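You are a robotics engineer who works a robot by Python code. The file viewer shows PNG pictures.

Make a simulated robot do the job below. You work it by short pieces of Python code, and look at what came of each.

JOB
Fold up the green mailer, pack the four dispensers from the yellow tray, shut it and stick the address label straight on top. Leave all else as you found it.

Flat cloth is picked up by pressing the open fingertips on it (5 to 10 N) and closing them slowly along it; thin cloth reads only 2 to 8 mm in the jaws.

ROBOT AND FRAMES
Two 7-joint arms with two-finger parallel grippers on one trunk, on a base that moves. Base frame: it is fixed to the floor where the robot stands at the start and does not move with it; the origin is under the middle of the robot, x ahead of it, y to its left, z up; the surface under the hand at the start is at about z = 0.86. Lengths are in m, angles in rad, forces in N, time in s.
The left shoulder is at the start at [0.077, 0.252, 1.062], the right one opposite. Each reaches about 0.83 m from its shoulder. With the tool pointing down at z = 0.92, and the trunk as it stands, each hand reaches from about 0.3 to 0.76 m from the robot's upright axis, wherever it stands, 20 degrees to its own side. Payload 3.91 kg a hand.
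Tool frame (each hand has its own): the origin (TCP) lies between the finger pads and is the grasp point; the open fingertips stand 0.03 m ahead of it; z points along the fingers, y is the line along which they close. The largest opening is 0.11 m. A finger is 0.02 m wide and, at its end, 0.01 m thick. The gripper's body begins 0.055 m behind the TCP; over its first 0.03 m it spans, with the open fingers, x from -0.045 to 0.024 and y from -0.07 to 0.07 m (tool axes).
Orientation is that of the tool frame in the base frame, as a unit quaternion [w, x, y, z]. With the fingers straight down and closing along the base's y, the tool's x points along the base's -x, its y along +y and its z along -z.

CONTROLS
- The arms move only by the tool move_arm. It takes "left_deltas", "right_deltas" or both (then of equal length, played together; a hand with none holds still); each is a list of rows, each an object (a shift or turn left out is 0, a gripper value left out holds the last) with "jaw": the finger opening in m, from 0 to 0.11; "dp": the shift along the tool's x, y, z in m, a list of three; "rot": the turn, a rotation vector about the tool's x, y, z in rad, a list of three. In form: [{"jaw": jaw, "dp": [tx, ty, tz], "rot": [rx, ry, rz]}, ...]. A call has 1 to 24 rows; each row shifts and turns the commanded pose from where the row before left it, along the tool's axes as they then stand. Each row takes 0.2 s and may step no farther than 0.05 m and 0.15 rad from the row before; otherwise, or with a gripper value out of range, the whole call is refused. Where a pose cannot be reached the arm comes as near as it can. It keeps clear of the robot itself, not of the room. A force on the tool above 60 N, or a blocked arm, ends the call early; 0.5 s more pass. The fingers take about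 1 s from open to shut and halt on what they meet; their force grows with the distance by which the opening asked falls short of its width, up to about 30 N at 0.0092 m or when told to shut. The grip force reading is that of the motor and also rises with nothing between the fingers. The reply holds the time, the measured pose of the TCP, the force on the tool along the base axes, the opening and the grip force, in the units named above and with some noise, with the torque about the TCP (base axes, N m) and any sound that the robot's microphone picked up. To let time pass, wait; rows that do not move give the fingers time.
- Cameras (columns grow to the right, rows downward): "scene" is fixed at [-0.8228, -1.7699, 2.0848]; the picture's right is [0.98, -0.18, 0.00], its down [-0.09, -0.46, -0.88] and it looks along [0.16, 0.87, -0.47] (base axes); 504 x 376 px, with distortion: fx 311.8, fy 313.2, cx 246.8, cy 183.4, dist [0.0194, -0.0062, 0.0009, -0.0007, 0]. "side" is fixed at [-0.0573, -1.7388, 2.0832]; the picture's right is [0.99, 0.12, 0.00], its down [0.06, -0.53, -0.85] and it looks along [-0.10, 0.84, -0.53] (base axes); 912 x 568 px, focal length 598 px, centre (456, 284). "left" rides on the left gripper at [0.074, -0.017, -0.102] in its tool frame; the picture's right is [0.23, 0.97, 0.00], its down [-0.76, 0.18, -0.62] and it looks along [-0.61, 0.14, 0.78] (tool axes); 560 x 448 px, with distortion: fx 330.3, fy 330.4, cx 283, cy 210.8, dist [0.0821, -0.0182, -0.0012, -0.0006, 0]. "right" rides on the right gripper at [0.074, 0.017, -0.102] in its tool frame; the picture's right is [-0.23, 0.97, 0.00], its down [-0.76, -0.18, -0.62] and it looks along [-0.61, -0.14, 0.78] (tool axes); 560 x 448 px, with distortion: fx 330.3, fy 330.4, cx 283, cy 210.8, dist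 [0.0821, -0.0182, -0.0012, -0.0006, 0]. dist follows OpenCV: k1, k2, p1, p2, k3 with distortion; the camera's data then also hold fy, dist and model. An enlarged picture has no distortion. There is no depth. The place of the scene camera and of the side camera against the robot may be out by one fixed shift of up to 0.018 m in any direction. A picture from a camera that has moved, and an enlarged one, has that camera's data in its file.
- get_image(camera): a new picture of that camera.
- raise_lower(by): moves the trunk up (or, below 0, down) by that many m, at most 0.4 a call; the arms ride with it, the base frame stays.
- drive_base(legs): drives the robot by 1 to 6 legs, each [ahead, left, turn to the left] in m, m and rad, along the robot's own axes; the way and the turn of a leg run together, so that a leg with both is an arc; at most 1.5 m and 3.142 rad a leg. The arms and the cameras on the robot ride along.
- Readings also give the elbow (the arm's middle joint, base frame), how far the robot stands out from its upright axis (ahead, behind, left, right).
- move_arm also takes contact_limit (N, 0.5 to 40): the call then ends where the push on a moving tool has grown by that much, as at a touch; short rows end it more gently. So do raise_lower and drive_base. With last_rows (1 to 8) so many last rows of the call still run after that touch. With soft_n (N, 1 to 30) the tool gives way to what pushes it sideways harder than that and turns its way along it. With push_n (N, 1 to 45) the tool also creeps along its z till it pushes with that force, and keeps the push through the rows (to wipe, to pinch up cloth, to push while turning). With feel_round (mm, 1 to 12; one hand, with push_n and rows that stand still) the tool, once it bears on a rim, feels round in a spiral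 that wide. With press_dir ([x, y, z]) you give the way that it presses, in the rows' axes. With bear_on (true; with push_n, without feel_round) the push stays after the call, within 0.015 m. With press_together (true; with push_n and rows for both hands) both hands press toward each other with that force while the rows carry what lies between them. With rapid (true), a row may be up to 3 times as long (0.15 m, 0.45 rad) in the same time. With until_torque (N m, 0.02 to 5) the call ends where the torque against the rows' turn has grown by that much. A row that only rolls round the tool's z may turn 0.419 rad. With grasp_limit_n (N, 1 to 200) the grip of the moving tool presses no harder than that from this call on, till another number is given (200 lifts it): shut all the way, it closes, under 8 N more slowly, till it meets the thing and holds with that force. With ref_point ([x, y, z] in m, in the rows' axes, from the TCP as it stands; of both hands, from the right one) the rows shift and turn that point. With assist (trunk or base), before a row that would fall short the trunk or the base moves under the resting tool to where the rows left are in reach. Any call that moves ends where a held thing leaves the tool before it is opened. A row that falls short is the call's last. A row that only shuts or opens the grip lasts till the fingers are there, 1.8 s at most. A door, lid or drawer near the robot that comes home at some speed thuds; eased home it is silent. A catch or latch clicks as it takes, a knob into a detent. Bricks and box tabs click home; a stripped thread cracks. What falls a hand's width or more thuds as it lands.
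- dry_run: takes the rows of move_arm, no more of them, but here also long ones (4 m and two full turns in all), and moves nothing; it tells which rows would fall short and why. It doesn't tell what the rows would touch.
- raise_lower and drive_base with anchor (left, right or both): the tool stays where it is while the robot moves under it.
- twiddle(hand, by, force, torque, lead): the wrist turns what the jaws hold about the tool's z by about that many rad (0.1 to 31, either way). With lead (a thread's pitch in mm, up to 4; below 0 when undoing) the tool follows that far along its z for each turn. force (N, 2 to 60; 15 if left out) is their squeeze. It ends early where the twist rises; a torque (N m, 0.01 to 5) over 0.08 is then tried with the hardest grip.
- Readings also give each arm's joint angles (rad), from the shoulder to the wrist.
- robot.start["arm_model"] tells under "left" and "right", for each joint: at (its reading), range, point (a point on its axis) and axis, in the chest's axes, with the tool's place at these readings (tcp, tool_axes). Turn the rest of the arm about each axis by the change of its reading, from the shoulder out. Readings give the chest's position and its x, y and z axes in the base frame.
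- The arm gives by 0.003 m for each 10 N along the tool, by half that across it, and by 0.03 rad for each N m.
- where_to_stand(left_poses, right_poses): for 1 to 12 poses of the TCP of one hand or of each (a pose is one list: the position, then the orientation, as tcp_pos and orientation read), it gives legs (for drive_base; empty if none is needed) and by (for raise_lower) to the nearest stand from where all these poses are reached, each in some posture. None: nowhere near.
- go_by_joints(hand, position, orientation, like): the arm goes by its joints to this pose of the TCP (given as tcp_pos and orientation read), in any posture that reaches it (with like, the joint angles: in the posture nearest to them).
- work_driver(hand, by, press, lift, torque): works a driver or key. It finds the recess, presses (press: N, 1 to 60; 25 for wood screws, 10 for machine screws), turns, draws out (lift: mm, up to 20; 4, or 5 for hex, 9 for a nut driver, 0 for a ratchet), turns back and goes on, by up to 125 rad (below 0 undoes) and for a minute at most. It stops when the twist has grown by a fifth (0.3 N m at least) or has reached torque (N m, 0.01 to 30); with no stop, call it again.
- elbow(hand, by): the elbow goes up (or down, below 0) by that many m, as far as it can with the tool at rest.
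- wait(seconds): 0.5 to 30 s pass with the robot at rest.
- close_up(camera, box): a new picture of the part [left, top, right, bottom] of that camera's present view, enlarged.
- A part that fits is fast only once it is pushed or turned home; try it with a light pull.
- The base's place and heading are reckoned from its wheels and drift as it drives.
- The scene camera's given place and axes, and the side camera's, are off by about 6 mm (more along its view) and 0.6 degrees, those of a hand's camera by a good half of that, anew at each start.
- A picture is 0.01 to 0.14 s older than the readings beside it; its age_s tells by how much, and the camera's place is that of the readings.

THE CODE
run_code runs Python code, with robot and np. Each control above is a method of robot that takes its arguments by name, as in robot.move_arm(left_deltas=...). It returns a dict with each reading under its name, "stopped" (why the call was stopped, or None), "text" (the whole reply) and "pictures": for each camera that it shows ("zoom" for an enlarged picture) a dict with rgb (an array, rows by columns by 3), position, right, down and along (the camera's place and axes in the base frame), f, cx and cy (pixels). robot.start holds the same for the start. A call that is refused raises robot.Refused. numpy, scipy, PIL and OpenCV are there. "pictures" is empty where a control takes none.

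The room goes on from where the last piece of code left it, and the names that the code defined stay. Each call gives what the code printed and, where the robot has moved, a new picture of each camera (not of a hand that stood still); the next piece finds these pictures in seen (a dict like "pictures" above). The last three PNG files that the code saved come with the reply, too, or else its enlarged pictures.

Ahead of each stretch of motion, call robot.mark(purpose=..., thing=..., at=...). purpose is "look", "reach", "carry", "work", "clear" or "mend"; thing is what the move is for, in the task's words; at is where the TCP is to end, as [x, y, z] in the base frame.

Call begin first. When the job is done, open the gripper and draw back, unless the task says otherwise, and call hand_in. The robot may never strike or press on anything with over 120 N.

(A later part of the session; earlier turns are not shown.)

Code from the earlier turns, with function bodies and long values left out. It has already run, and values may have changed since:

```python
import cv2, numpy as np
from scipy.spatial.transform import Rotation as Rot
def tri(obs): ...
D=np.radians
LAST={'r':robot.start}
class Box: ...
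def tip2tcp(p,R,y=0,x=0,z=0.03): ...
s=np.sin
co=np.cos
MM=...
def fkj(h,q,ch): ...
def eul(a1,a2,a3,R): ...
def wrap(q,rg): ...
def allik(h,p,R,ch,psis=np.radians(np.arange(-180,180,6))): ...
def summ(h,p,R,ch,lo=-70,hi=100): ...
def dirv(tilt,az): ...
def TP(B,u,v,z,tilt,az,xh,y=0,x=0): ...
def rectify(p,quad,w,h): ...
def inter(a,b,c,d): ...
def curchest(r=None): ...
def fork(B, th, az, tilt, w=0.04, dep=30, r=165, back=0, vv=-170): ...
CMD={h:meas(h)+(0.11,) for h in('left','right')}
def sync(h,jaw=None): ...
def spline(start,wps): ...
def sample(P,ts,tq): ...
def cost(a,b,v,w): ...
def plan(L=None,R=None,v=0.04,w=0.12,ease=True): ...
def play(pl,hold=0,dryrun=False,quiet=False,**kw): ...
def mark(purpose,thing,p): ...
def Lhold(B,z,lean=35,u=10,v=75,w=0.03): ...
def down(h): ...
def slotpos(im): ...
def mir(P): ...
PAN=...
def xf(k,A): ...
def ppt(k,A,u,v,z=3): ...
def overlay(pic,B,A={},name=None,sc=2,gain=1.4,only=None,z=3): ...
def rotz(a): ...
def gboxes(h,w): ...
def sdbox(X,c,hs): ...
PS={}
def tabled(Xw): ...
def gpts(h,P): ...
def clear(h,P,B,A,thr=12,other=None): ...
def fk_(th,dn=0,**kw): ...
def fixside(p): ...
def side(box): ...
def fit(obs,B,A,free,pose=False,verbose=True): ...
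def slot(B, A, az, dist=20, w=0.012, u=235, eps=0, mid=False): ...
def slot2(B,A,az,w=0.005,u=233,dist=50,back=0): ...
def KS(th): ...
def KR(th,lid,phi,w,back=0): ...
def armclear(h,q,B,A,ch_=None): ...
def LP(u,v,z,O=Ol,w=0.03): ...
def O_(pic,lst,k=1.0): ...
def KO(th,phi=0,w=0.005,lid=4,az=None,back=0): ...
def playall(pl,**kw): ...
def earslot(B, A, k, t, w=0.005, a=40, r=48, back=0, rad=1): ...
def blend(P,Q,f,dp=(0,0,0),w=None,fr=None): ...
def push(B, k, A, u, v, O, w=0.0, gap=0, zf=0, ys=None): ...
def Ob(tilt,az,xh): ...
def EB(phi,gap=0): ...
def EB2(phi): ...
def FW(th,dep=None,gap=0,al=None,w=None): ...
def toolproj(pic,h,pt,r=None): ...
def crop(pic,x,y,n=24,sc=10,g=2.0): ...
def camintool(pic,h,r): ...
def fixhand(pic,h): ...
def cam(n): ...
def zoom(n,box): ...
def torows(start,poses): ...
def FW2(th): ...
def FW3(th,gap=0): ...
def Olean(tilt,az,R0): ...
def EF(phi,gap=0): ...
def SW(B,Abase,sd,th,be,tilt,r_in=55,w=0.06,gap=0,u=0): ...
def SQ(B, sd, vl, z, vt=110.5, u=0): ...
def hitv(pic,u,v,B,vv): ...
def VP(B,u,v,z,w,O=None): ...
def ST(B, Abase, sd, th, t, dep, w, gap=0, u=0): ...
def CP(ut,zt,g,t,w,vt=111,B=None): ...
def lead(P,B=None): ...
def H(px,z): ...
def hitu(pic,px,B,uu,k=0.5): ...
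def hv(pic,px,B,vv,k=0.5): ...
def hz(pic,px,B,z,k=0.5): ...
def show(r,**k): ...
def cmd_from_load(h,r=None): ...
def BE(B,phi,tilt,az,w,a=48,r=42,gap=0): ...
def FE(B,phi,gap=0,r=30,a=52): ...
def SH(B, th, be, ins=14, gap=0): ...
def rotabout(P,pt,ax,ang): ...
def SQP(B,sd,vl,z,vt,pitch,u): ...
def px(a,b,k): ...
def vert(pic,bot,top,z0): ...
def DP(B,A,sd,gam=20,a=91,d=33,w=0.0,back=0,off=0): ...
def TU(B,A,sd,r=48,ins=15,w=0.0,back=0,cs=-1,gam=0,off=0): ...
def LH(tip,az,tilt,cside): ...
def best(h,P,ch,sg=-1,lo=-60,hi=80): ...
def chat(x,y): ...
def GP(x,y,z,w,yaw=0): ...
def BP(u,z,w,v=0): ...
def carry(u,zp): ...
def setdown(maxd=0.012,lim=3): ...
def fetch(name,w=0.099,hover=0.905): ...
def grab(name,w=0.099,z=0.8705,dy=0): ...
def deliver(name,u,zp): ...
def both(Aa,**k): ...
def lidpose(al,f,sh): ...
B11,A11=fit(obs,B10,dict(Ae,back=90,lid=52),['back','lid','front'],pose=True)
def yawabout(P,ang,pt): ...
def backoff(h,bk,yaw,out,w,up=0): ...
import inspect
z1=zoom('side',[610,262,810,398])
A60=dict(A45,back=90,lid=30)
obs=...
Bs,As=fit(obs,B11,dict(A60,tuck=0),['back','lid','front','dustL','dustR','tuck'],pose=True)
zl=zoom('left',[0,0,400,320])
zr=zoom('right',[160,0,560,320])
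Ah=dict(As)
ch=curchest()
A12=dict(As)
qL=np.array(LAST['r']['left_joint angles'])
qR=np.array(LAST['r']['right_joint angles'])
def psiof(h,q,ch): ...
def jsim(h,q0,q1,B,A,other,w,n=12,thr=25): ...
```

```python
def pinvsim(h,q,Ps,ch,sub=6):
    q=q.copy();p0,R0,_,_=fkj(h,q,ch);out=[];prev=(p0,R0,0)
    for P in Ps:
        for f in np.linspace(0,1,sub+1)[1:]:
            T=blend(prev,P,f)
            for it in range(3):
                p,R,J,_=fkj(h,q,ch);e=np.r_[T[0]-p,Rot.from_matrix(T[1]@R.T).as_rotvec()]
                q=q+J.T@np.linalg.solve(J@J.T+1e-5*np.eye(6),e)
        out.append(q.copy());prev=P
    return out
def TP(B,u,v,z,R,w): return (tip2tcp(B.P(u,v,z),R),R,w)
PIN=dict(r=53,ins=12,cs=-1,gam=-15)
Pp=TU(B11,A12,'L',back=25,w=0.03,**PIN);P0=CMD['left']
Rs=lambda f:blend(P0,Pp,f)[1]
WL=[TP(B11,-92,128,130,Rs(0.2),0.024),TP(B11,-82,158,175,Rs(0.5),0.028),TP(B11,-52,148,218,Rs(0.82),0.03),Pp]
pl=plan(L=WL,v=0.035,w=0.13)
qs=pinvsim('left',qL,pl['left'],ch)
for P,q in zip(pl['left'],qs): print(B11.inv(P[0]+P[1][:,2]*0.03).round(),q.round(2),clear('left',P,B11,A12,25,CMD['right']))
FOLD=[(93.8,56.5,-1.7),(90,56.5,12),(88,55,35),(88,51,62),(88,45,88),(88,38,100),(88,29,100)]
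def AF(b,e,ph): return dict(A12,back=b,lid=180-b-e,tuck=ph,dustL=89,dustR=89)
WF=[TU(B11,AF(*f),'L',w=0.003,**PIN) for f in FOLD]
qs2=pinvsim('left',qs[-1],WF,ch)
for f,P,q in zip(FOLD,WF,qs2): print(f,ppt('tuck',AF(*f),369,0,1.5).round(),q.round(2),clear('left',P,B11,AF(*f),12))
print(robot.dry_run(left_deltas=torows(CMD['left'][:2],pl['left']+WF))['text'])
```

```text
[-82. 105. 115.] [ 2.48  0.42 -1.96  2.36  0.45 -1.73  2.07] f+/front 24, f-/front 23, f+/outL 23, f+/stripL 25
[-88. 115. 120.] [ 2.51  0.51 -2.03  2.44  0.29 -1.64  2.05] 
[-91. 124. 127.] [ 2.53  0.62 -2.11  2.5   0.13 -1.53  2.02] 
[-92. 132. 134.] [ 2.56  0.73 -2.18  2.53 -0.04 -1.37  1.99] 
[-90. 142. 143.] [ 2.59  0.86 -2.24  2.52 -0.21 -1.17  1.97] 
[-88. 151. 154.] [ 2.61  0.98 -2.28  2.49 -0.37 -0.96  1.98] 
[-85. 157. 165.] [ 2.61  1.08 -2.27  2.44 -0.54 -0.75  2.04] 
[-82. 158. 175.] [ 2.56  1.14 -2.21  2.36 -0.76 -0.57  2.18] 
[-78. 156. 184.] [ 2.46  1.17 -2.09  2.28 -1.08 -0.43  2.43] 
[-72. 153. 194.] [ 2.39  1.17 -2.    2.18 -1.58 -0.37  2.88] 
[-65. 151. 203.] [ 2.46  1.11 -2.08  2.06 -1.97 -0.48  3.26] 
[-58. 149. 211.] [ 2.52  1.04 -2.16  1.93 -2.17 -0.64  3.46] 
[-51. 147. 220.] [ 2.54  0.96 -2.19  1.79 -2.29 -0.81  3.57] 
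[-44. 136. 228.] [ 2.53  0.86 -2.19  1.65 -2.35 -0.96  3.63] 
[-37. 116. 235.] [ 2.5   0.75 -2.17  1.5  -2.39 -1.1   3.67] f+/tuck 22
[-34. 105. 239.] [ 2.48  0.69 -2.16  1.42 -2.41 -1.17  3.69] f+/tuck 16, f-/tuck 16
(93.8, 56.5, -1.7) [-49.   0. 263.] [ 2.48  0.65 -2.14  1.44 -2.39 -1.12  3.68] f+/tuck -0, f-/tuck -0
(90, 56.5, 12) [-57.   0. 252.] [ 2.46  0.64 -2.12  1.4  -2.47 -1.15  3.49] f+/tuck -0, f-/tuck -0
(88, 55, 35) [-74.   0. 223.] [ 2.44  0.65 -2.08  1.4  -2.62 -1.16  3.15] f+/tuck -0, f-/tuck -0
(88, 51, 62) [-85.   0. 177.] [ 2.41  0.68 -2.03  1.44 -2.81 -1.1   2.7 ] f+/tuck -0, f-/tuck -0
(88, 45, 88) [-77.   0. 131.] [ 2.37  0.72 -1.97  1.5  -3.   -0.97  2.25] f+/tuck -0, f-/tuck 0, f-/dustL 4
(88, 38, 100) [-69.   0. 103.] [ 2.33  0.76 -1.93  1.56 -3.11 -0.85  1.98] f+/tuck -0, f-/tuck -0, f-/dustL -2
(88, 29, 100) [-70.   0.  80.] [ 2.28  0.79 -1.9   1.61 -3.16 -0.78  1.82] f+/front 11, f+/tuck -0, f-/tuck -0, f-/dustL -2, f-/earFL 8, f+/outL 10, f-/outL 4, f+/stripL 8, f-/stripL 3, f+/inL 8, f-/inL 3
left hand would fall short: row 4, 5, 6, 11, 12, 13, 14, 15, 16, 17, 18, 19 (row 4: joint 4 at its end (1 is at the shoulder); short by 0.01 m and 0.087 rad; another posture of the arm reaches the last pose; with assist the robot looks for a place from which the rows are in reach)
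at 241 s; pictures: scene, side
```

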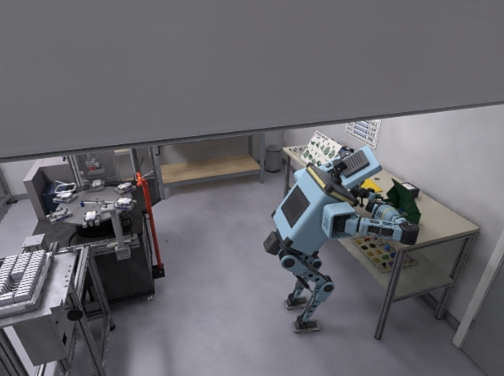

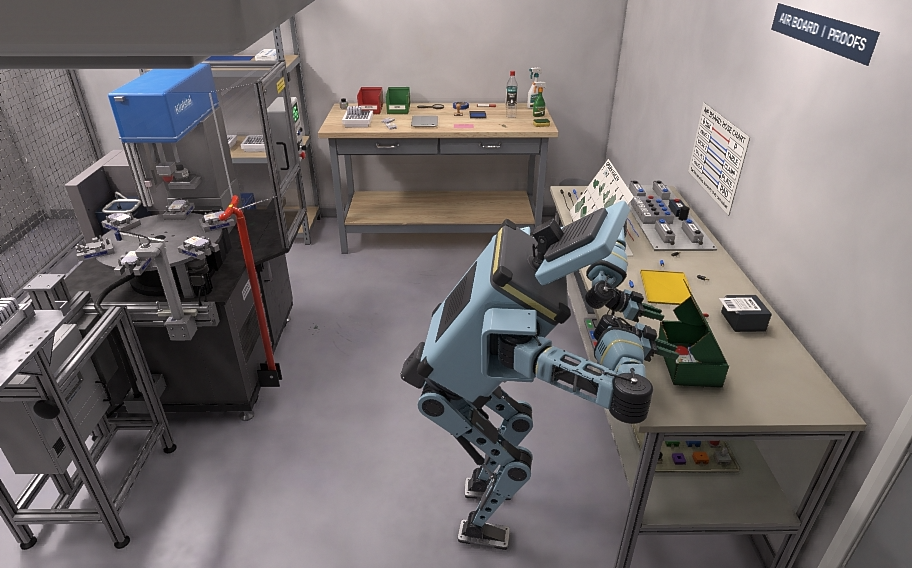

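```python
from scipy.optimize import minimize
def boxpts(B,A): 
    return np.vstack([B.c+((PS[k]@xf(k,A)[0].T+xf(k,A)[1])/1000)@B.R.T for k in PAN])
BP=boxpts(B11,A12)[::3];print(BP.shape)
GL=[b for bs in gboxes('left',0.026).values() for b in bs]
RP=np.vstack(list(gpts('right',CMD['right']).values()))[::3]
def dist(P,X):
    Y=(X-P[0])@P[1]*1000
    return min(sdbox(Y,c,hs).min() for c,hs in GL)
def qpath(q0,q1,x,ts): return [q0+(q1-q0)*t+4*t*(1-t)*x[:7]+8*t*(1-t)*(1-2*t)*x[7:] for t in ts]
ts=np.linspace(0,1,15)
def mk(ps):
    o=[x for x in allik('left',Pp[0],Pp[1],ch,np.radians([ps])) if x[1][5]>0];return min(o,key=lambda x:np.abs(x[1]-qL).sum())[1]
def costf(x,q1):
    Q=qpath(qL,q1,x,ts);F=[fkj('left',q,ch) for q in Q];c=0
    tips=np.array([f[0]+f[1][:,2]*0.03 for f in F])
    c+=(np.diff(tips,axis=0)**2).sum()*14*30
    c+=sum(np.linalg.norm(Rot.from_matrix(F[i+1][1]@F[i][1].T).as_rotvec())**2 for i in range(14))*14*0.5
    c+=(np.diff(np.array(Q),axis=0)**2).sum()*14*0.25
    for i,(f,q) in enumerate(zip(F,Q)):
        if 0<i<14:
            d=dist(f,BP);c+=max(0,(24 if i in(1,13) else 32)-d)**2*0.02
            if i<6:c+=max(0,45-dist(f,RP))**2*0.01
        c+=max(0,q[3]-2.34)**2*200
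    return c
q1=mk(10);print(q1.round(2))
x0=np.zeros(14);x0[1]=0.35;x0[5]=-0.5
res=minimize(costf,x0,args=(q1,),method='L-BFGS-B',options=dict(maxiter=25,eps=1e-3));print(res.fun,res.x.round(2))
for q in qpath(qL,q1,res.x,ts):
    p,R,_,_=fkj('left',q,ch);print(B11.inv(p+R[:,2]*0.03).round(),R[:,2].round(2),q.round(2),psiof('left',q,ch),clear('left',(p,R,0.026),B11,A12,28,CMD['right']))
```

```text
(3599, 3)
[ 2.27  0.76 -1.81  1.42  0.45  1.06  0.72]
8.526328473102316 [ 0.07  0.36  0.03  0.27  0.01 -0.36 -0.03  0.05 -0.07 -0.05  0.04  0.06 -0.17  0.01]
[-80. 101. 112.] [ 0.95  0.06 -0.32] [ 2.47  0.38 -1.93  2.32  0.52 -1.76  2.08] 22 f+/front 21, f-/front 20, f-/dustL 28, f+/earFL 23, f-/earFL 26, f+/outL 19, f-/outL 26, f+/stripL 22, f-/stripL 24, f+/inL 24, f-/inL 24
[-73. 133. 117.] [ 0.94  0.1  -0.34] [ 2.5   0.47 -1.94  2.34  0.55 -1.73  1.98] 22 f-/front 23, f-/dustL 20, f-/earFL 25, f-/outL 20, f-/stripL 20, f-/inL 22
[-64. 153. 118.] [ 0.92  0.09 -0.37] [ 2.51  0.56 -1.94  2.35  0.56 -1.65  1.88] 20 
[-52. 163. 119.] [ 0.91  0.04 -0.41] [ 2.51  0.65 -1.93  2.34  0.56 -1.53  1.78] 18 
[-38. 166. 121.] [ 0.9  -0.05 -0.42] [ 2.51  0.74 -1.91  2.31  0.55 -1.37  1.68] 16 
[-22. 163. 128.] [ 0.89 -0.17 -0.42] [ 2.49  0.81 -1.89  2.27  0.54 -1.17  1.58] 14 
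[ -6. 158. 139.] [ 0.88 -0.3  -0.38] [ 2.47  0.88 -1.87  2.21  0.52 -0.95  1.48] 12 
[  8. 152. 154.] [ 0.84 -0.43 -0.32] [ 2.44  0.93 -1.84  2.14  0.49 -0.71  1.38] 10 
[ 18. 148. 172.] [ 0.79 -0.57 -0.23] [ 2.41  0.97 -1.82  2.06  0.47 -0.46  1.28] 8 
[ 23. 145. 190.] [ 0.71 -0.69 -0.14] [ 2.38  0.99 -1.8   1.97  0.45 -0.19  1.18] 6 
[ 21. 142. 207.] [ 0.6  -0.8  -0.04] [ 2.35  0.99 -1.79  1.87  0.43  0.08  1.08] 6 
[ 13. 139. 219.] [ 0.46 -0.89  0.04] [ 2.32  0.97 -1.78  1.76  0.42  0.34  0.99] 6 
[ -0. 133. 229.] [ 0.29 -0.95  0.11] [ 2.3   0.93 -1.78  1.65  0.42  0.6   0.9 ] 8 
[-16. 122. 235.] [ 0.11 -0.98  0.17] [ 2.28  0.86 -1.79  1.53  0.43  0.84  0.81] 8 f-/tuck 25
[-34. 105. 239.] [-0.08 -0.97  0.22] [ 2.27  0.76 -1.81  1.42  0.45  1.06  0.72] 10 f+/tuck 15, f-/tuck 15
at 241 s; pictures: none, as the robot has not moved
```

```python
def q2P(h,Q,w0,w1,Pend):
    F=[fkj(h,q,ch)[:2] for q in Q];n=len(Q)-1;out=[]
    d0=CMD[h][0]-F[0][0];R0=Rot.from_matrix(CMD[h][1]@F[0][1].T).as_rotvec()
    d1=Pend[0]-F[-1][0];R1=Rot.from_matrix(Pend[1]@F[-1][1].T).as_rotvec()
    for i in range(1,n+1):
        t=i/n;out.append((F[i][0]+d0*(1-t)+d1*t,Rot.from_rotvec(R0*(1-t)+R1*t).as_matrix()@F[i][1],w0+(w1-w0)*min(1,2*t)))
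    return out
WL=q2P('left',qpath(qL,q1,res.x,np.linspace(0,1,9)),0.022,0.03,Pp)
pl=plan(L=WL,v=0.04,w=0.14);print(len(pl['left']))
qs=pinvsim('left',qL,pl['left']+WF,ch)
for P,q in zip(pl['left']+WF,qs): print(B11.inv(P[0]+P[1][:,2]*0.03).round(),q.round(2))
print(robot.dry_run(left_deltas=torows(CMD['left'][:2],pl['left']+WF))['text'])
```

```text
17
[-76. 122. 116.] [ 2.5   0.44 -1.94  2.33  0.54 -1.74  2.02]
[-61. 154. 119.] [ 2.55  0.56 -1.97  2.34  0.58 -1.62  1.9 ]
[-38. 164. 122.] [ 2.58  0.71 -1.99  2.31  0.56 -1.34  1.74]
[-19. 162. 129.] [ 2.58  0.79 -1.99  2.26  0.53 -1.11  1.63]
[ -4. 157. 140.] [ 2.58  0.85 -1.99  2.2   0.5  -0.89  1.55]
[  8. 152. 153.] [ 2.56  0.9  -1.99  2.14  0.45 -0.69  1.5 ]
[ 17. 149. 167.] [ 2.54  0.93 -1.98  2.08  0.39 -0.5   1.45]
[ 22. 146. 180.] [ 2.5   0.96 -1.95  2.02  0.31 -0.32  1.43]
[ 22. 144. 193.] [ 2.44  0.98 -1.88  1.96  0.23 -0.15  1.41]
[ 20. 142. 204.] [ 2.35  1.   -1.78  1.89  0.16  0.01  1.37]
[ 18. 141. 213.] [ 2.25  1.   -1.67  1.82  0.13  0.18  1.3 ]
[ 13. 138. 220.] [ 2.17  0.98 -1.58  1.75  0.12  0.34  1.22]
[  4. 134. 226.] [ 2.12  0.95 -1.52  1.68  0.12  0.5   1.15]
[ -6. 130. 231.] [ 2.08  0.91 -1.48  1.61  0.13  0.65  1.08]
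[-16. 122. 235.] [ 2.05  0.86 -1.45  1.53  0.13  0.8   1.02]
[-28. 111. 238.] [ 2.03  0.8  -1.42  1.45  0.13  0.94  0.96]
[-34. 105. 239.] [ 2.02  0.76 -1.41  1.42  0.13  1.01  0.94]
[-37.  81. 244.] [ 2.03  0.73 -1.41  1.44  0.13  0.95  0.94]
[-42.  81. 237.] [ 2.02  0.71 -1.38  1.4   0.05  1.01  0.76]
[-54.  81. 215.] [ 1.99  0.7  -1.33  1.4  -0.1   1.08  0.42]
[-64.  81. 181.] [ 1.94  0.71 -1.28  1.44 -0.3   1.09 -0.  ]
[-61.  81. 146.] [ 1.89  0.73 -1.23  1.5  -0.51  1.04 -0.44]
[-59.  81. 122.] [ 1.83  0.75 -1.19  1.56 -0.63  0.97 -0.7 ]
[-63.  81. 101.] [ 1.78  0.78 -1.18  1.61 -0.69  0.91 -0.84]
every row is in reach
at 241 s; pictures: scene, side
```

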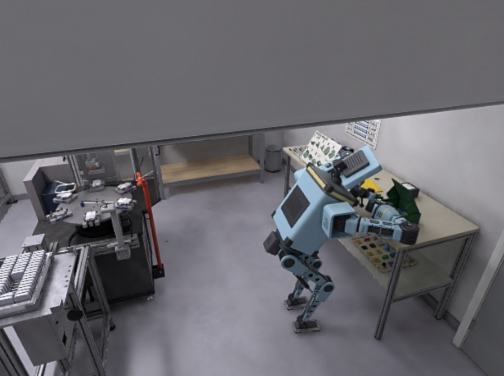

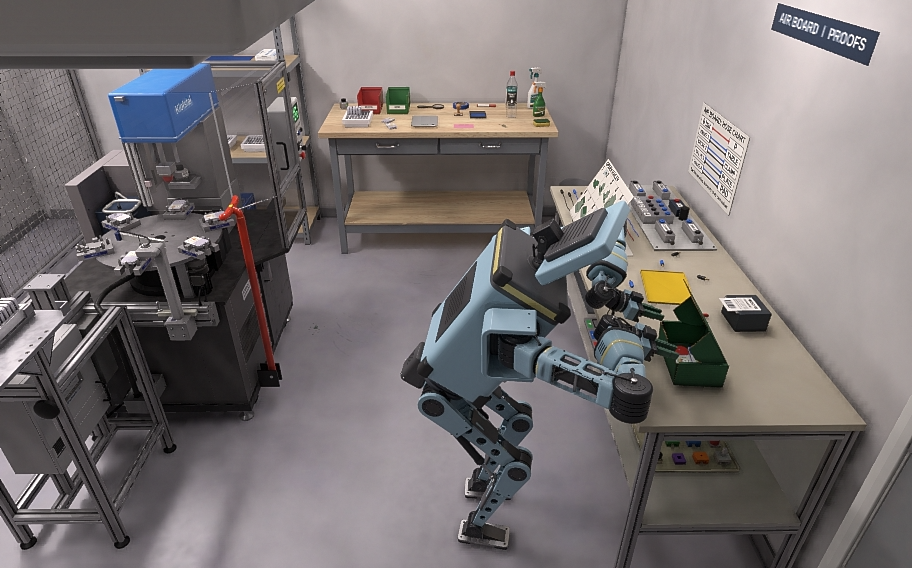

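```python
def RPz(B,u,v,z,pitch,w=0.0,az=0):
    d=np.array([co(D(pitch))*co(D(az)),co(D(pitch))*s(D(az)),-s(D(pitch))]);x=np.array([-s(D(pitch))*co(D(az)),-s(D(pitch))*s(D(az)),-co(D(pitch))])
    O=B.R@np.stack([x,np.cross(d,x),d],1);return (tip2tcp(B.P(u,v,z),O),O,w)
print(B11.inv(CMD['right'][0]+CMD['right'][1][:,2]*0.03),(B11.R.T@CMD['right'][1]).round(2))
PRw=RPz(B11,-116,-55,188,60,0.0,az=10)
WR=[blend(CMD['right'],PRw,0.45,w=0.0,fr=0.55),PRw]
pl=plan(L=WL,R=WR,v=0.04,w=0.14);print(len(pl['left']))
qs=pinvsim('right',qR,pl['right'],ch)
for P,Q,q in zip(pl['right'],pl['left'],qs): print(B11.inv(P[0]+P[1][:,2]*0.03).round(),q.round(2),clear('right',P,B11,A12,25,Q))
for f,P in zip(FOLD,WF): print(f,clear('right',PRw,B11,AF(*f),30,P))
print(play(pl,dryrun=True))
pv=fkj('right',qs[-1],ch)[3];print('elbow',B11.inv(pv[3]).round(),'wrist',B11.inv(pv[5]).round())
```

```text
[-80.7719 -92.4951 112.0489] [[-0.32  0.03  0.95]
 [ 0.04  1.   -0.02]
 [-0.95  0.04 -0.32]]
17
[-81. -92. 113.] [ 2.17  0.65 -1.65  2.38  0.34 -1.66  1.7 ] f+/front 21, f-/front 20, f-/earFR 22, f-/outR 20, f-/stripR 22, f-/inR 22
[-83. -90. 116.] [ 2.19  0.65 -1.62  2.38  0.42 -1.65  1.67] f+/front 24, f-/front 23, f-/earFR 25, f-/outR 23
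[-84. -88. 119.] [ 2.21  0.65 -1.59  2.37  0.5  -1.63  1.65] 
[-86. -86. 122.] [ 2.23  0.66 -1.56  2.36  0.58 -1.62  1.62] 
[-88. -84. 125.] [ 2.24  0.65 -1.54  2.34  0.66 -1.6   1.59] 
[-90. -82. 129.] [ 2.26  0.65 -1.51  2.33  0.73 -1.59  1.56] 
[-92. -80. 133.] [ 2.28  0.65 -1.49  2.31  0.81 -1.59  1.53] 
[-94. -78. 137.] [ 2.29  0.64 -1.46  2.28  0.89 -1.58  1.49] 
[-96. -75. 142.] [ 2.31  0.64 -1.44  2.26  0.96 -1.58  1.46] 
[-98. -73. 147.] [ 2.32  0.63 -1.42  2.23  1.04 -1.58  1.43] 
[-100.  -71.  152.] [ 2.34  0.62 -1.4   2.2   1.11 -1.59  1.39] 
[-103.  -68.  158.] [ 2.35  0.61 -1.38  2.16  1.18 -1.59  1.36] 
[-106.  -65.  164.] [ 2.37  0.59 -1.36  2.13  1.24 -1.61  1.32] 
[-109.  -62.  170.] [ 2.38  0.58 -1.35  2.09  1.31 -1.62  1.29] 
[-111.  -60.  177.] [ 2.39  0.56 -1.33  2.05  1.37 -1.64  1.26] 
[-114.  -57.  184.] [ 2.41  0.54 -1.31  2.01  1.43 -1.66  1.23] 
[-116.  -55.  188.] [ 2.41  0.53 -1.31  1.99  1.46 -1.67  1.21] 
(93.8, 56.5, -1.7) 
(90, 56.5, 12) 
(88, 55, 35) 
(88, 51, 62) f+/tuck 26, f-/tuck 24
(88, 45, 88) 
(88, 38, 100) 
(88, 29, 100) 
every row is in reach
elbow [-279. -364.  288.] wrist [-224.  -74.  378.]
at 241 s; pictures: scene, side
```

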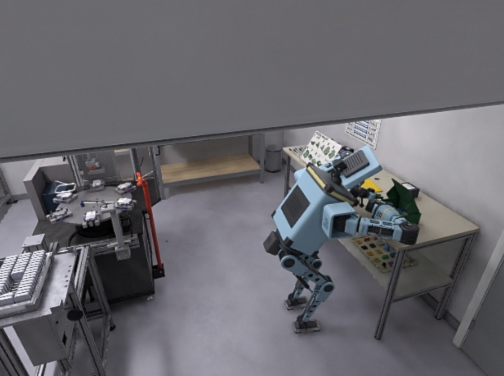

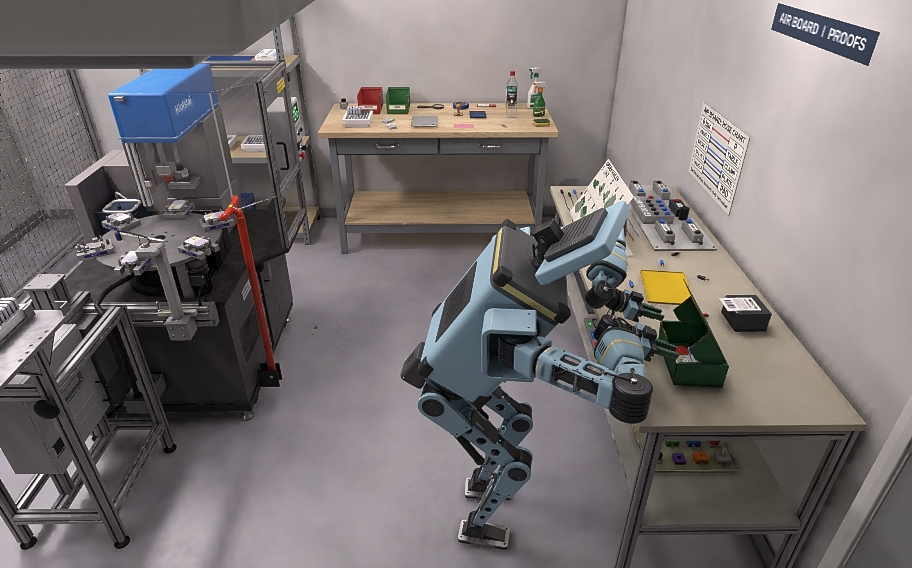

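```python
mark('reach','tuck flap of the green mailer',Pp[0])
r=play(pl)
z1=zoom('side',[610,250,810,398]);cl=cam('left');cr=cam('right')
overlay(z1,Bs,A12,'o1.png',sc=1.3,gain=1.5)
overlay(cl,B11,A12,'o2.png',sc=2,gain=1.6);overlay(cr,B11,A12,'o3.png',sc=2,gain=1.6)
```

```text
t 245.1 stopped: None
  left [0.467, -0.0532, 1.0909] [-0.1, 0.0, -0.4] [0.01, -0.03, 0.04] 0.0297 0.1 [2.014, 0.766, -1.412, 1.421, 0.129, 1.011, 0.93]
  right [0.3786, -0.2489, 1.0721] [-0.6, 0.2, 0.0] [0.01, 0.01, 0.0] 0.0 22.2 [2.414, 0.531, -1.312, 1.981, 1.456, -1.663, 1.215]
  >> left joints allow a turn about the tool's z of: [4.712, -2.443] | right joints allow a turn about the tool's z of: [1.745, -4.189]
  err left [-0.7 -1.4 -0.8] [-0.2  0.1  0.1]
  err right [ 1.   0.  -1.4] [-0.1  0.  -0.2]
at 245 s; pictures: scene, right, left, side, o1.png, o2.png, o3.png
```

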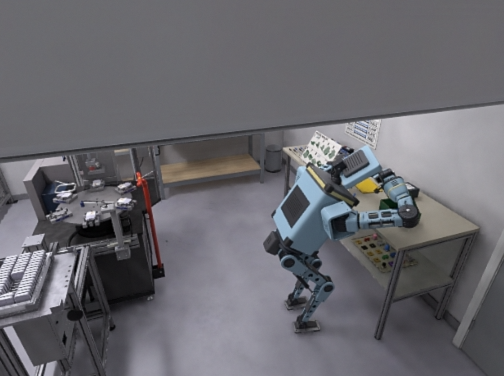

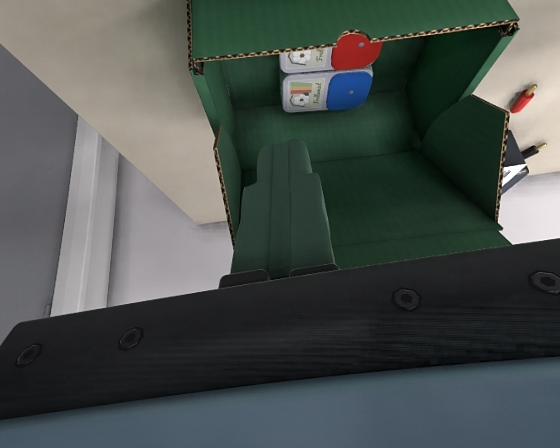

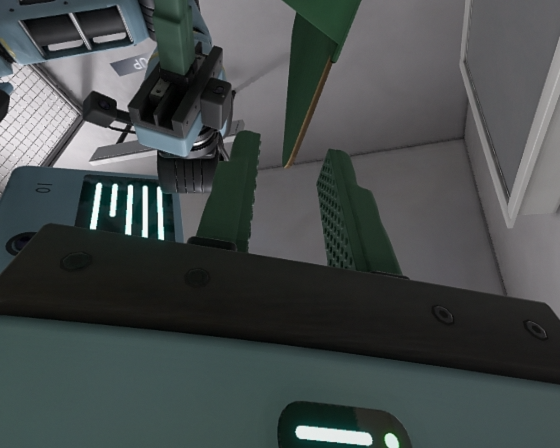

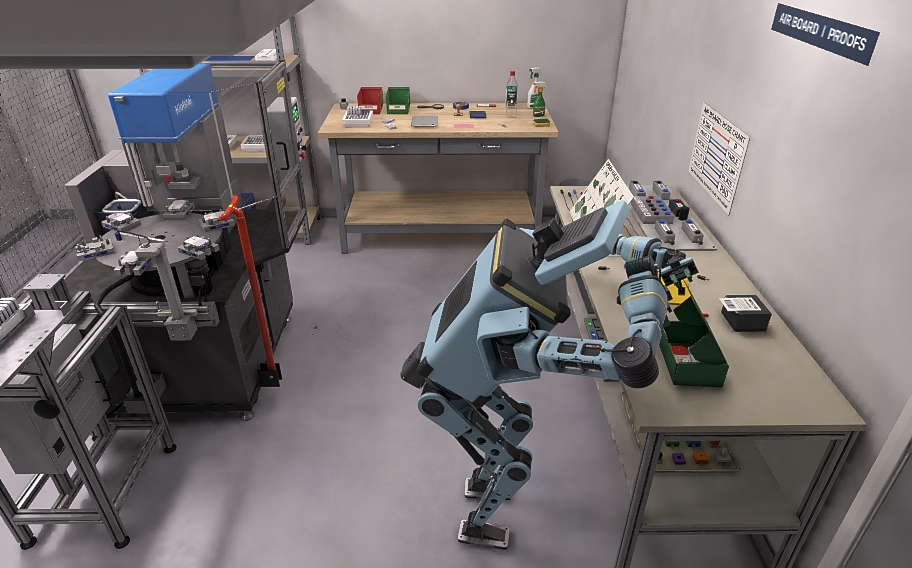

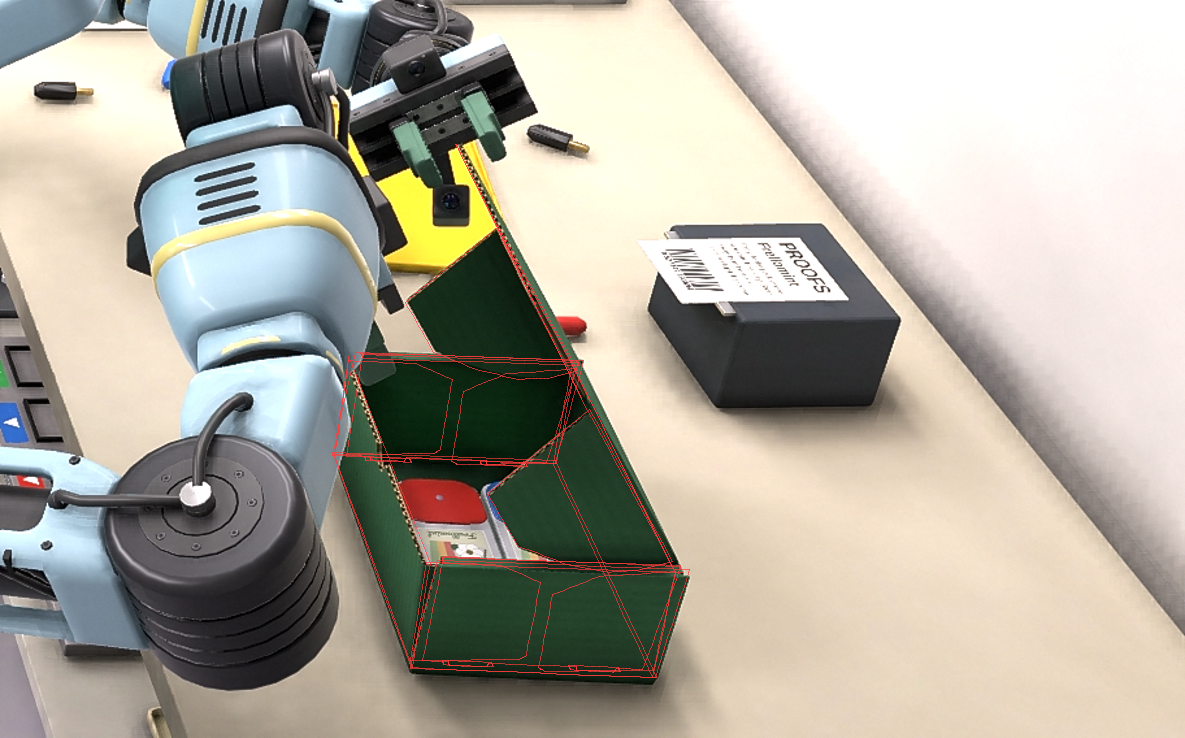

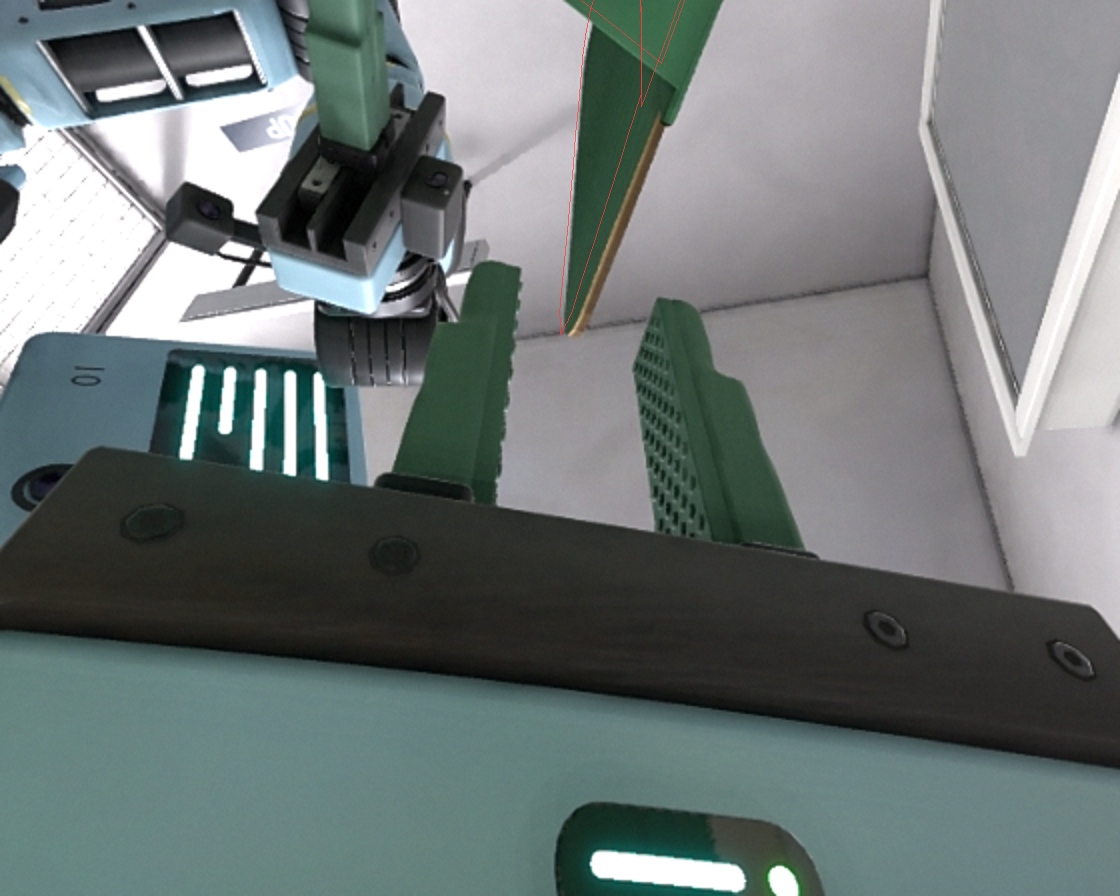

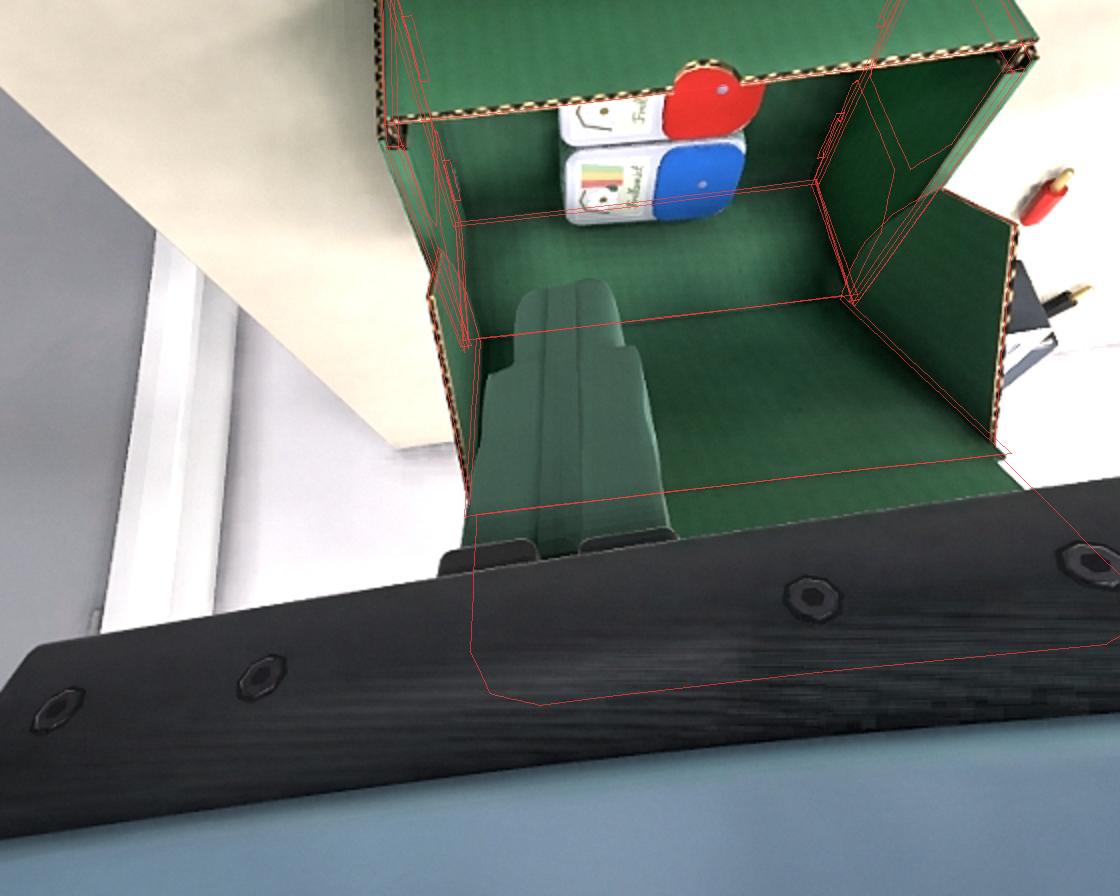

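```python
zl=zoom('left',[210,0,435,180]);zr=zoom('right',[170,0,540,296])
overlay(zl,B11,A12,'o2.png',sc=2,gain=1.6,only=['tuck','lid','dustL'],z=0);overlay(zr,B11,A12,'o3.png',sc=2.5,gain=1.8,only=['tuck'])
```

```text
at 245 s; pictures: o2.png, o3.png
```

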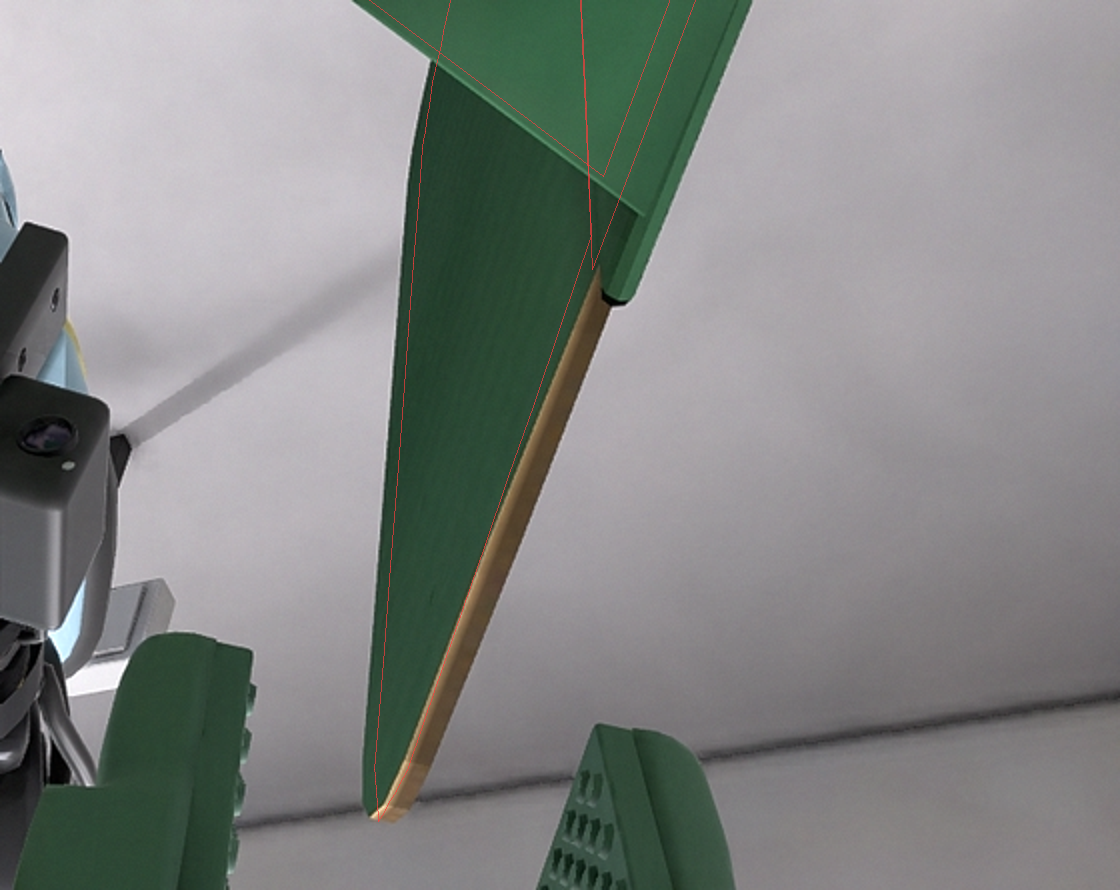

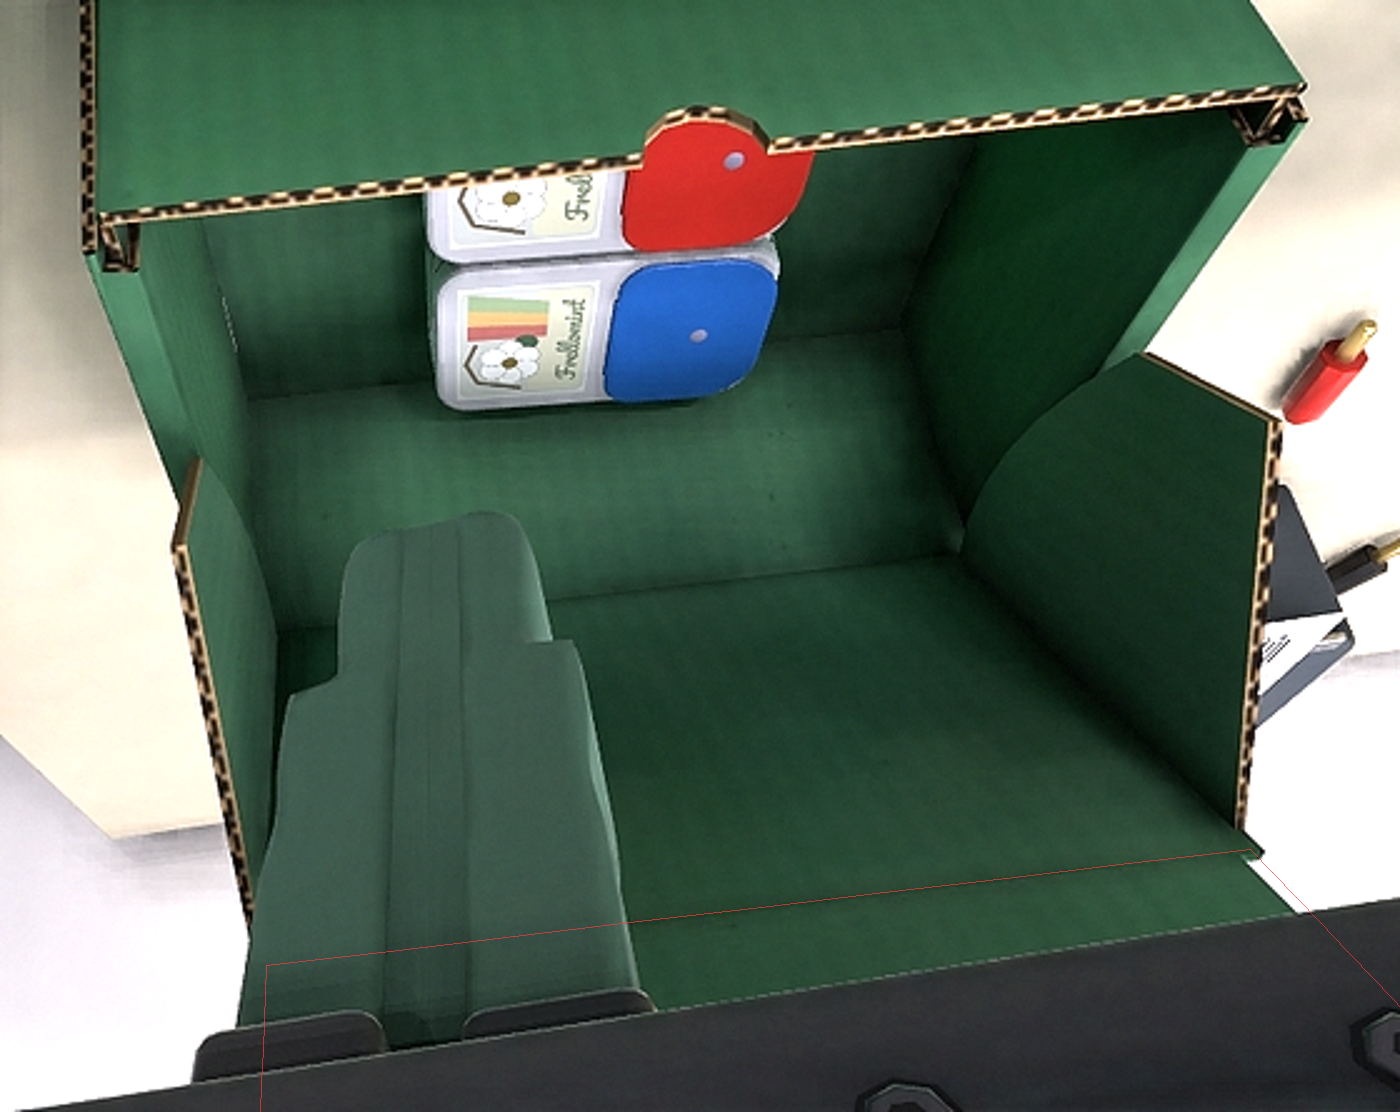

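```python
obs=O_(zl,[('lid',(294,97.5,1.5),(617,298)),('tuck',(350,93,1.5),(418,762))],1/2)+O_(zr,[('front',(-154.5,-105,1.5),(103,220)),('front',(-154.5,105,1.5),(1303,88)),('dustL',(261,170,1.5),(1276,425)),('dustL',(215,170,1.5),(1146,353)),('dustR',(261,-170,1.5),(181,547)),('dustR',(215,-170,1.5),(198,460)),('lid',(294,97.5,1.5),(1262,853)),('base',(-73,108.5,86),(1308,120)),('base',(71.5,-99.5,3),(248,400)),('base',(71.5,99.5,3),(900,328)),('back',(153.5,97.5,3),(958,555)),('back',(153.5,-97.5,3),(277,630))],1/2.5)
B13,A13=fit(obs,B11,A12,['back','lid','front','dustL','dustR','tuck'],pose=True)
X,*rest=tri([(zl,np.array([617,298])/2),(zr,np.array([1262,853])/2.5)]) if True else None
print(X,rest)
print(B13.P(*ppt('lid',A13,294,97.5,1.5)),B11.P(*ppt('lid',A12,294,97.5,1.5)))
overlay(zr,B13,A13,'o3.png',sc=2.5,gain=1.8)
```

```text
{'back': 90.1, 'lid': 34.0, 'earBL': 90.0, 'dustR': 88.6, 'earBR': 90.0, 'front': 87.6, 'earFR': 90.0, 'earFL': 90.0, 'outR': 90.0, 'stripR': 88.0, 'inR': 92.0, 'outL': 90.0, 'stripL': 88.0, 'inL': 91.0, 'dustL': 87.5, 'tuck': -2.3} [ 0.5036 -0.1834  0.8595] 3.17 res mm [[-0.4, -3.9], [-0.0, 0.1], [-0.9, -0.0], [0.3, 0.4], [0.8, -0.0], [-0.7, 0.9], [-0.3, 0.3], [0.3, 0.3], [0.7, 0.2], [2.5, -0.7], [-0.0, 1.4], [-0.6, 1.6], [1.0, -0.4], [-1.7, 0.6]]
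Traceback (most recent call last):
  File "code148", line 4, in <module>
    X,*rest=tri([(zl,np.array([617,298])/2),(zr,np.array([1262,853])/2.5)]) if True else None
            ~~~^^^^^^^^^^^^^^^^^^^^^^^^^^^^^^^^^^^^^^^^^^^^^^^^^^^^^^^^^^^^
  File "code4", line 29, in tri
    for pic,u,v in obs:
        ^^^^^^^
ValueError: not enough values to unpack (expected 3, got 2)
at 245 s; pictures: none, as the robot has not moved
```

```python
out=tri([(zl,617/2,298/2),(zr,1262/2.5,853/2.5)]);print(out)
X=out[0] if isinstance(out,tuple) else out
R_,t_=xf('lid',A13);print('in lid coords',R_.T@(B13.inv(X)-t_))
print(B13.P(*ppt('lid',A13,294,97.5,1.5)),B11.P(*ppt('lid',A12,294,97.5,1.5)))
overlay(zr,B13,A13,'o3.png',sc=2.5,gain=1.8)
overlay(zl,B13,A13,'o2.png',sc=2,gain=1.6,only=['tuck','lid','dustL'],z=1.5)
z1=zoom('side',[660,300,760,395]);overlay(z1,Bs,A13,'o1.png',sc=1.5,gain=2.0,only=['lid','back','front','outR'],z=1.5)
```

```text
(array([ 0.4929, -0.0857,  1.0595]), [np.float64(0.0017820762620506538), np.float64(0.0017820762620507908)])
in lid coords [295.1984  98.0667   0.7746]
[ 0.493  -0.0863  1.0581] [ 0.4901 -0.0872  1.0587]
at 245 s; pictures: o3.png, o2.png, o1.png
```

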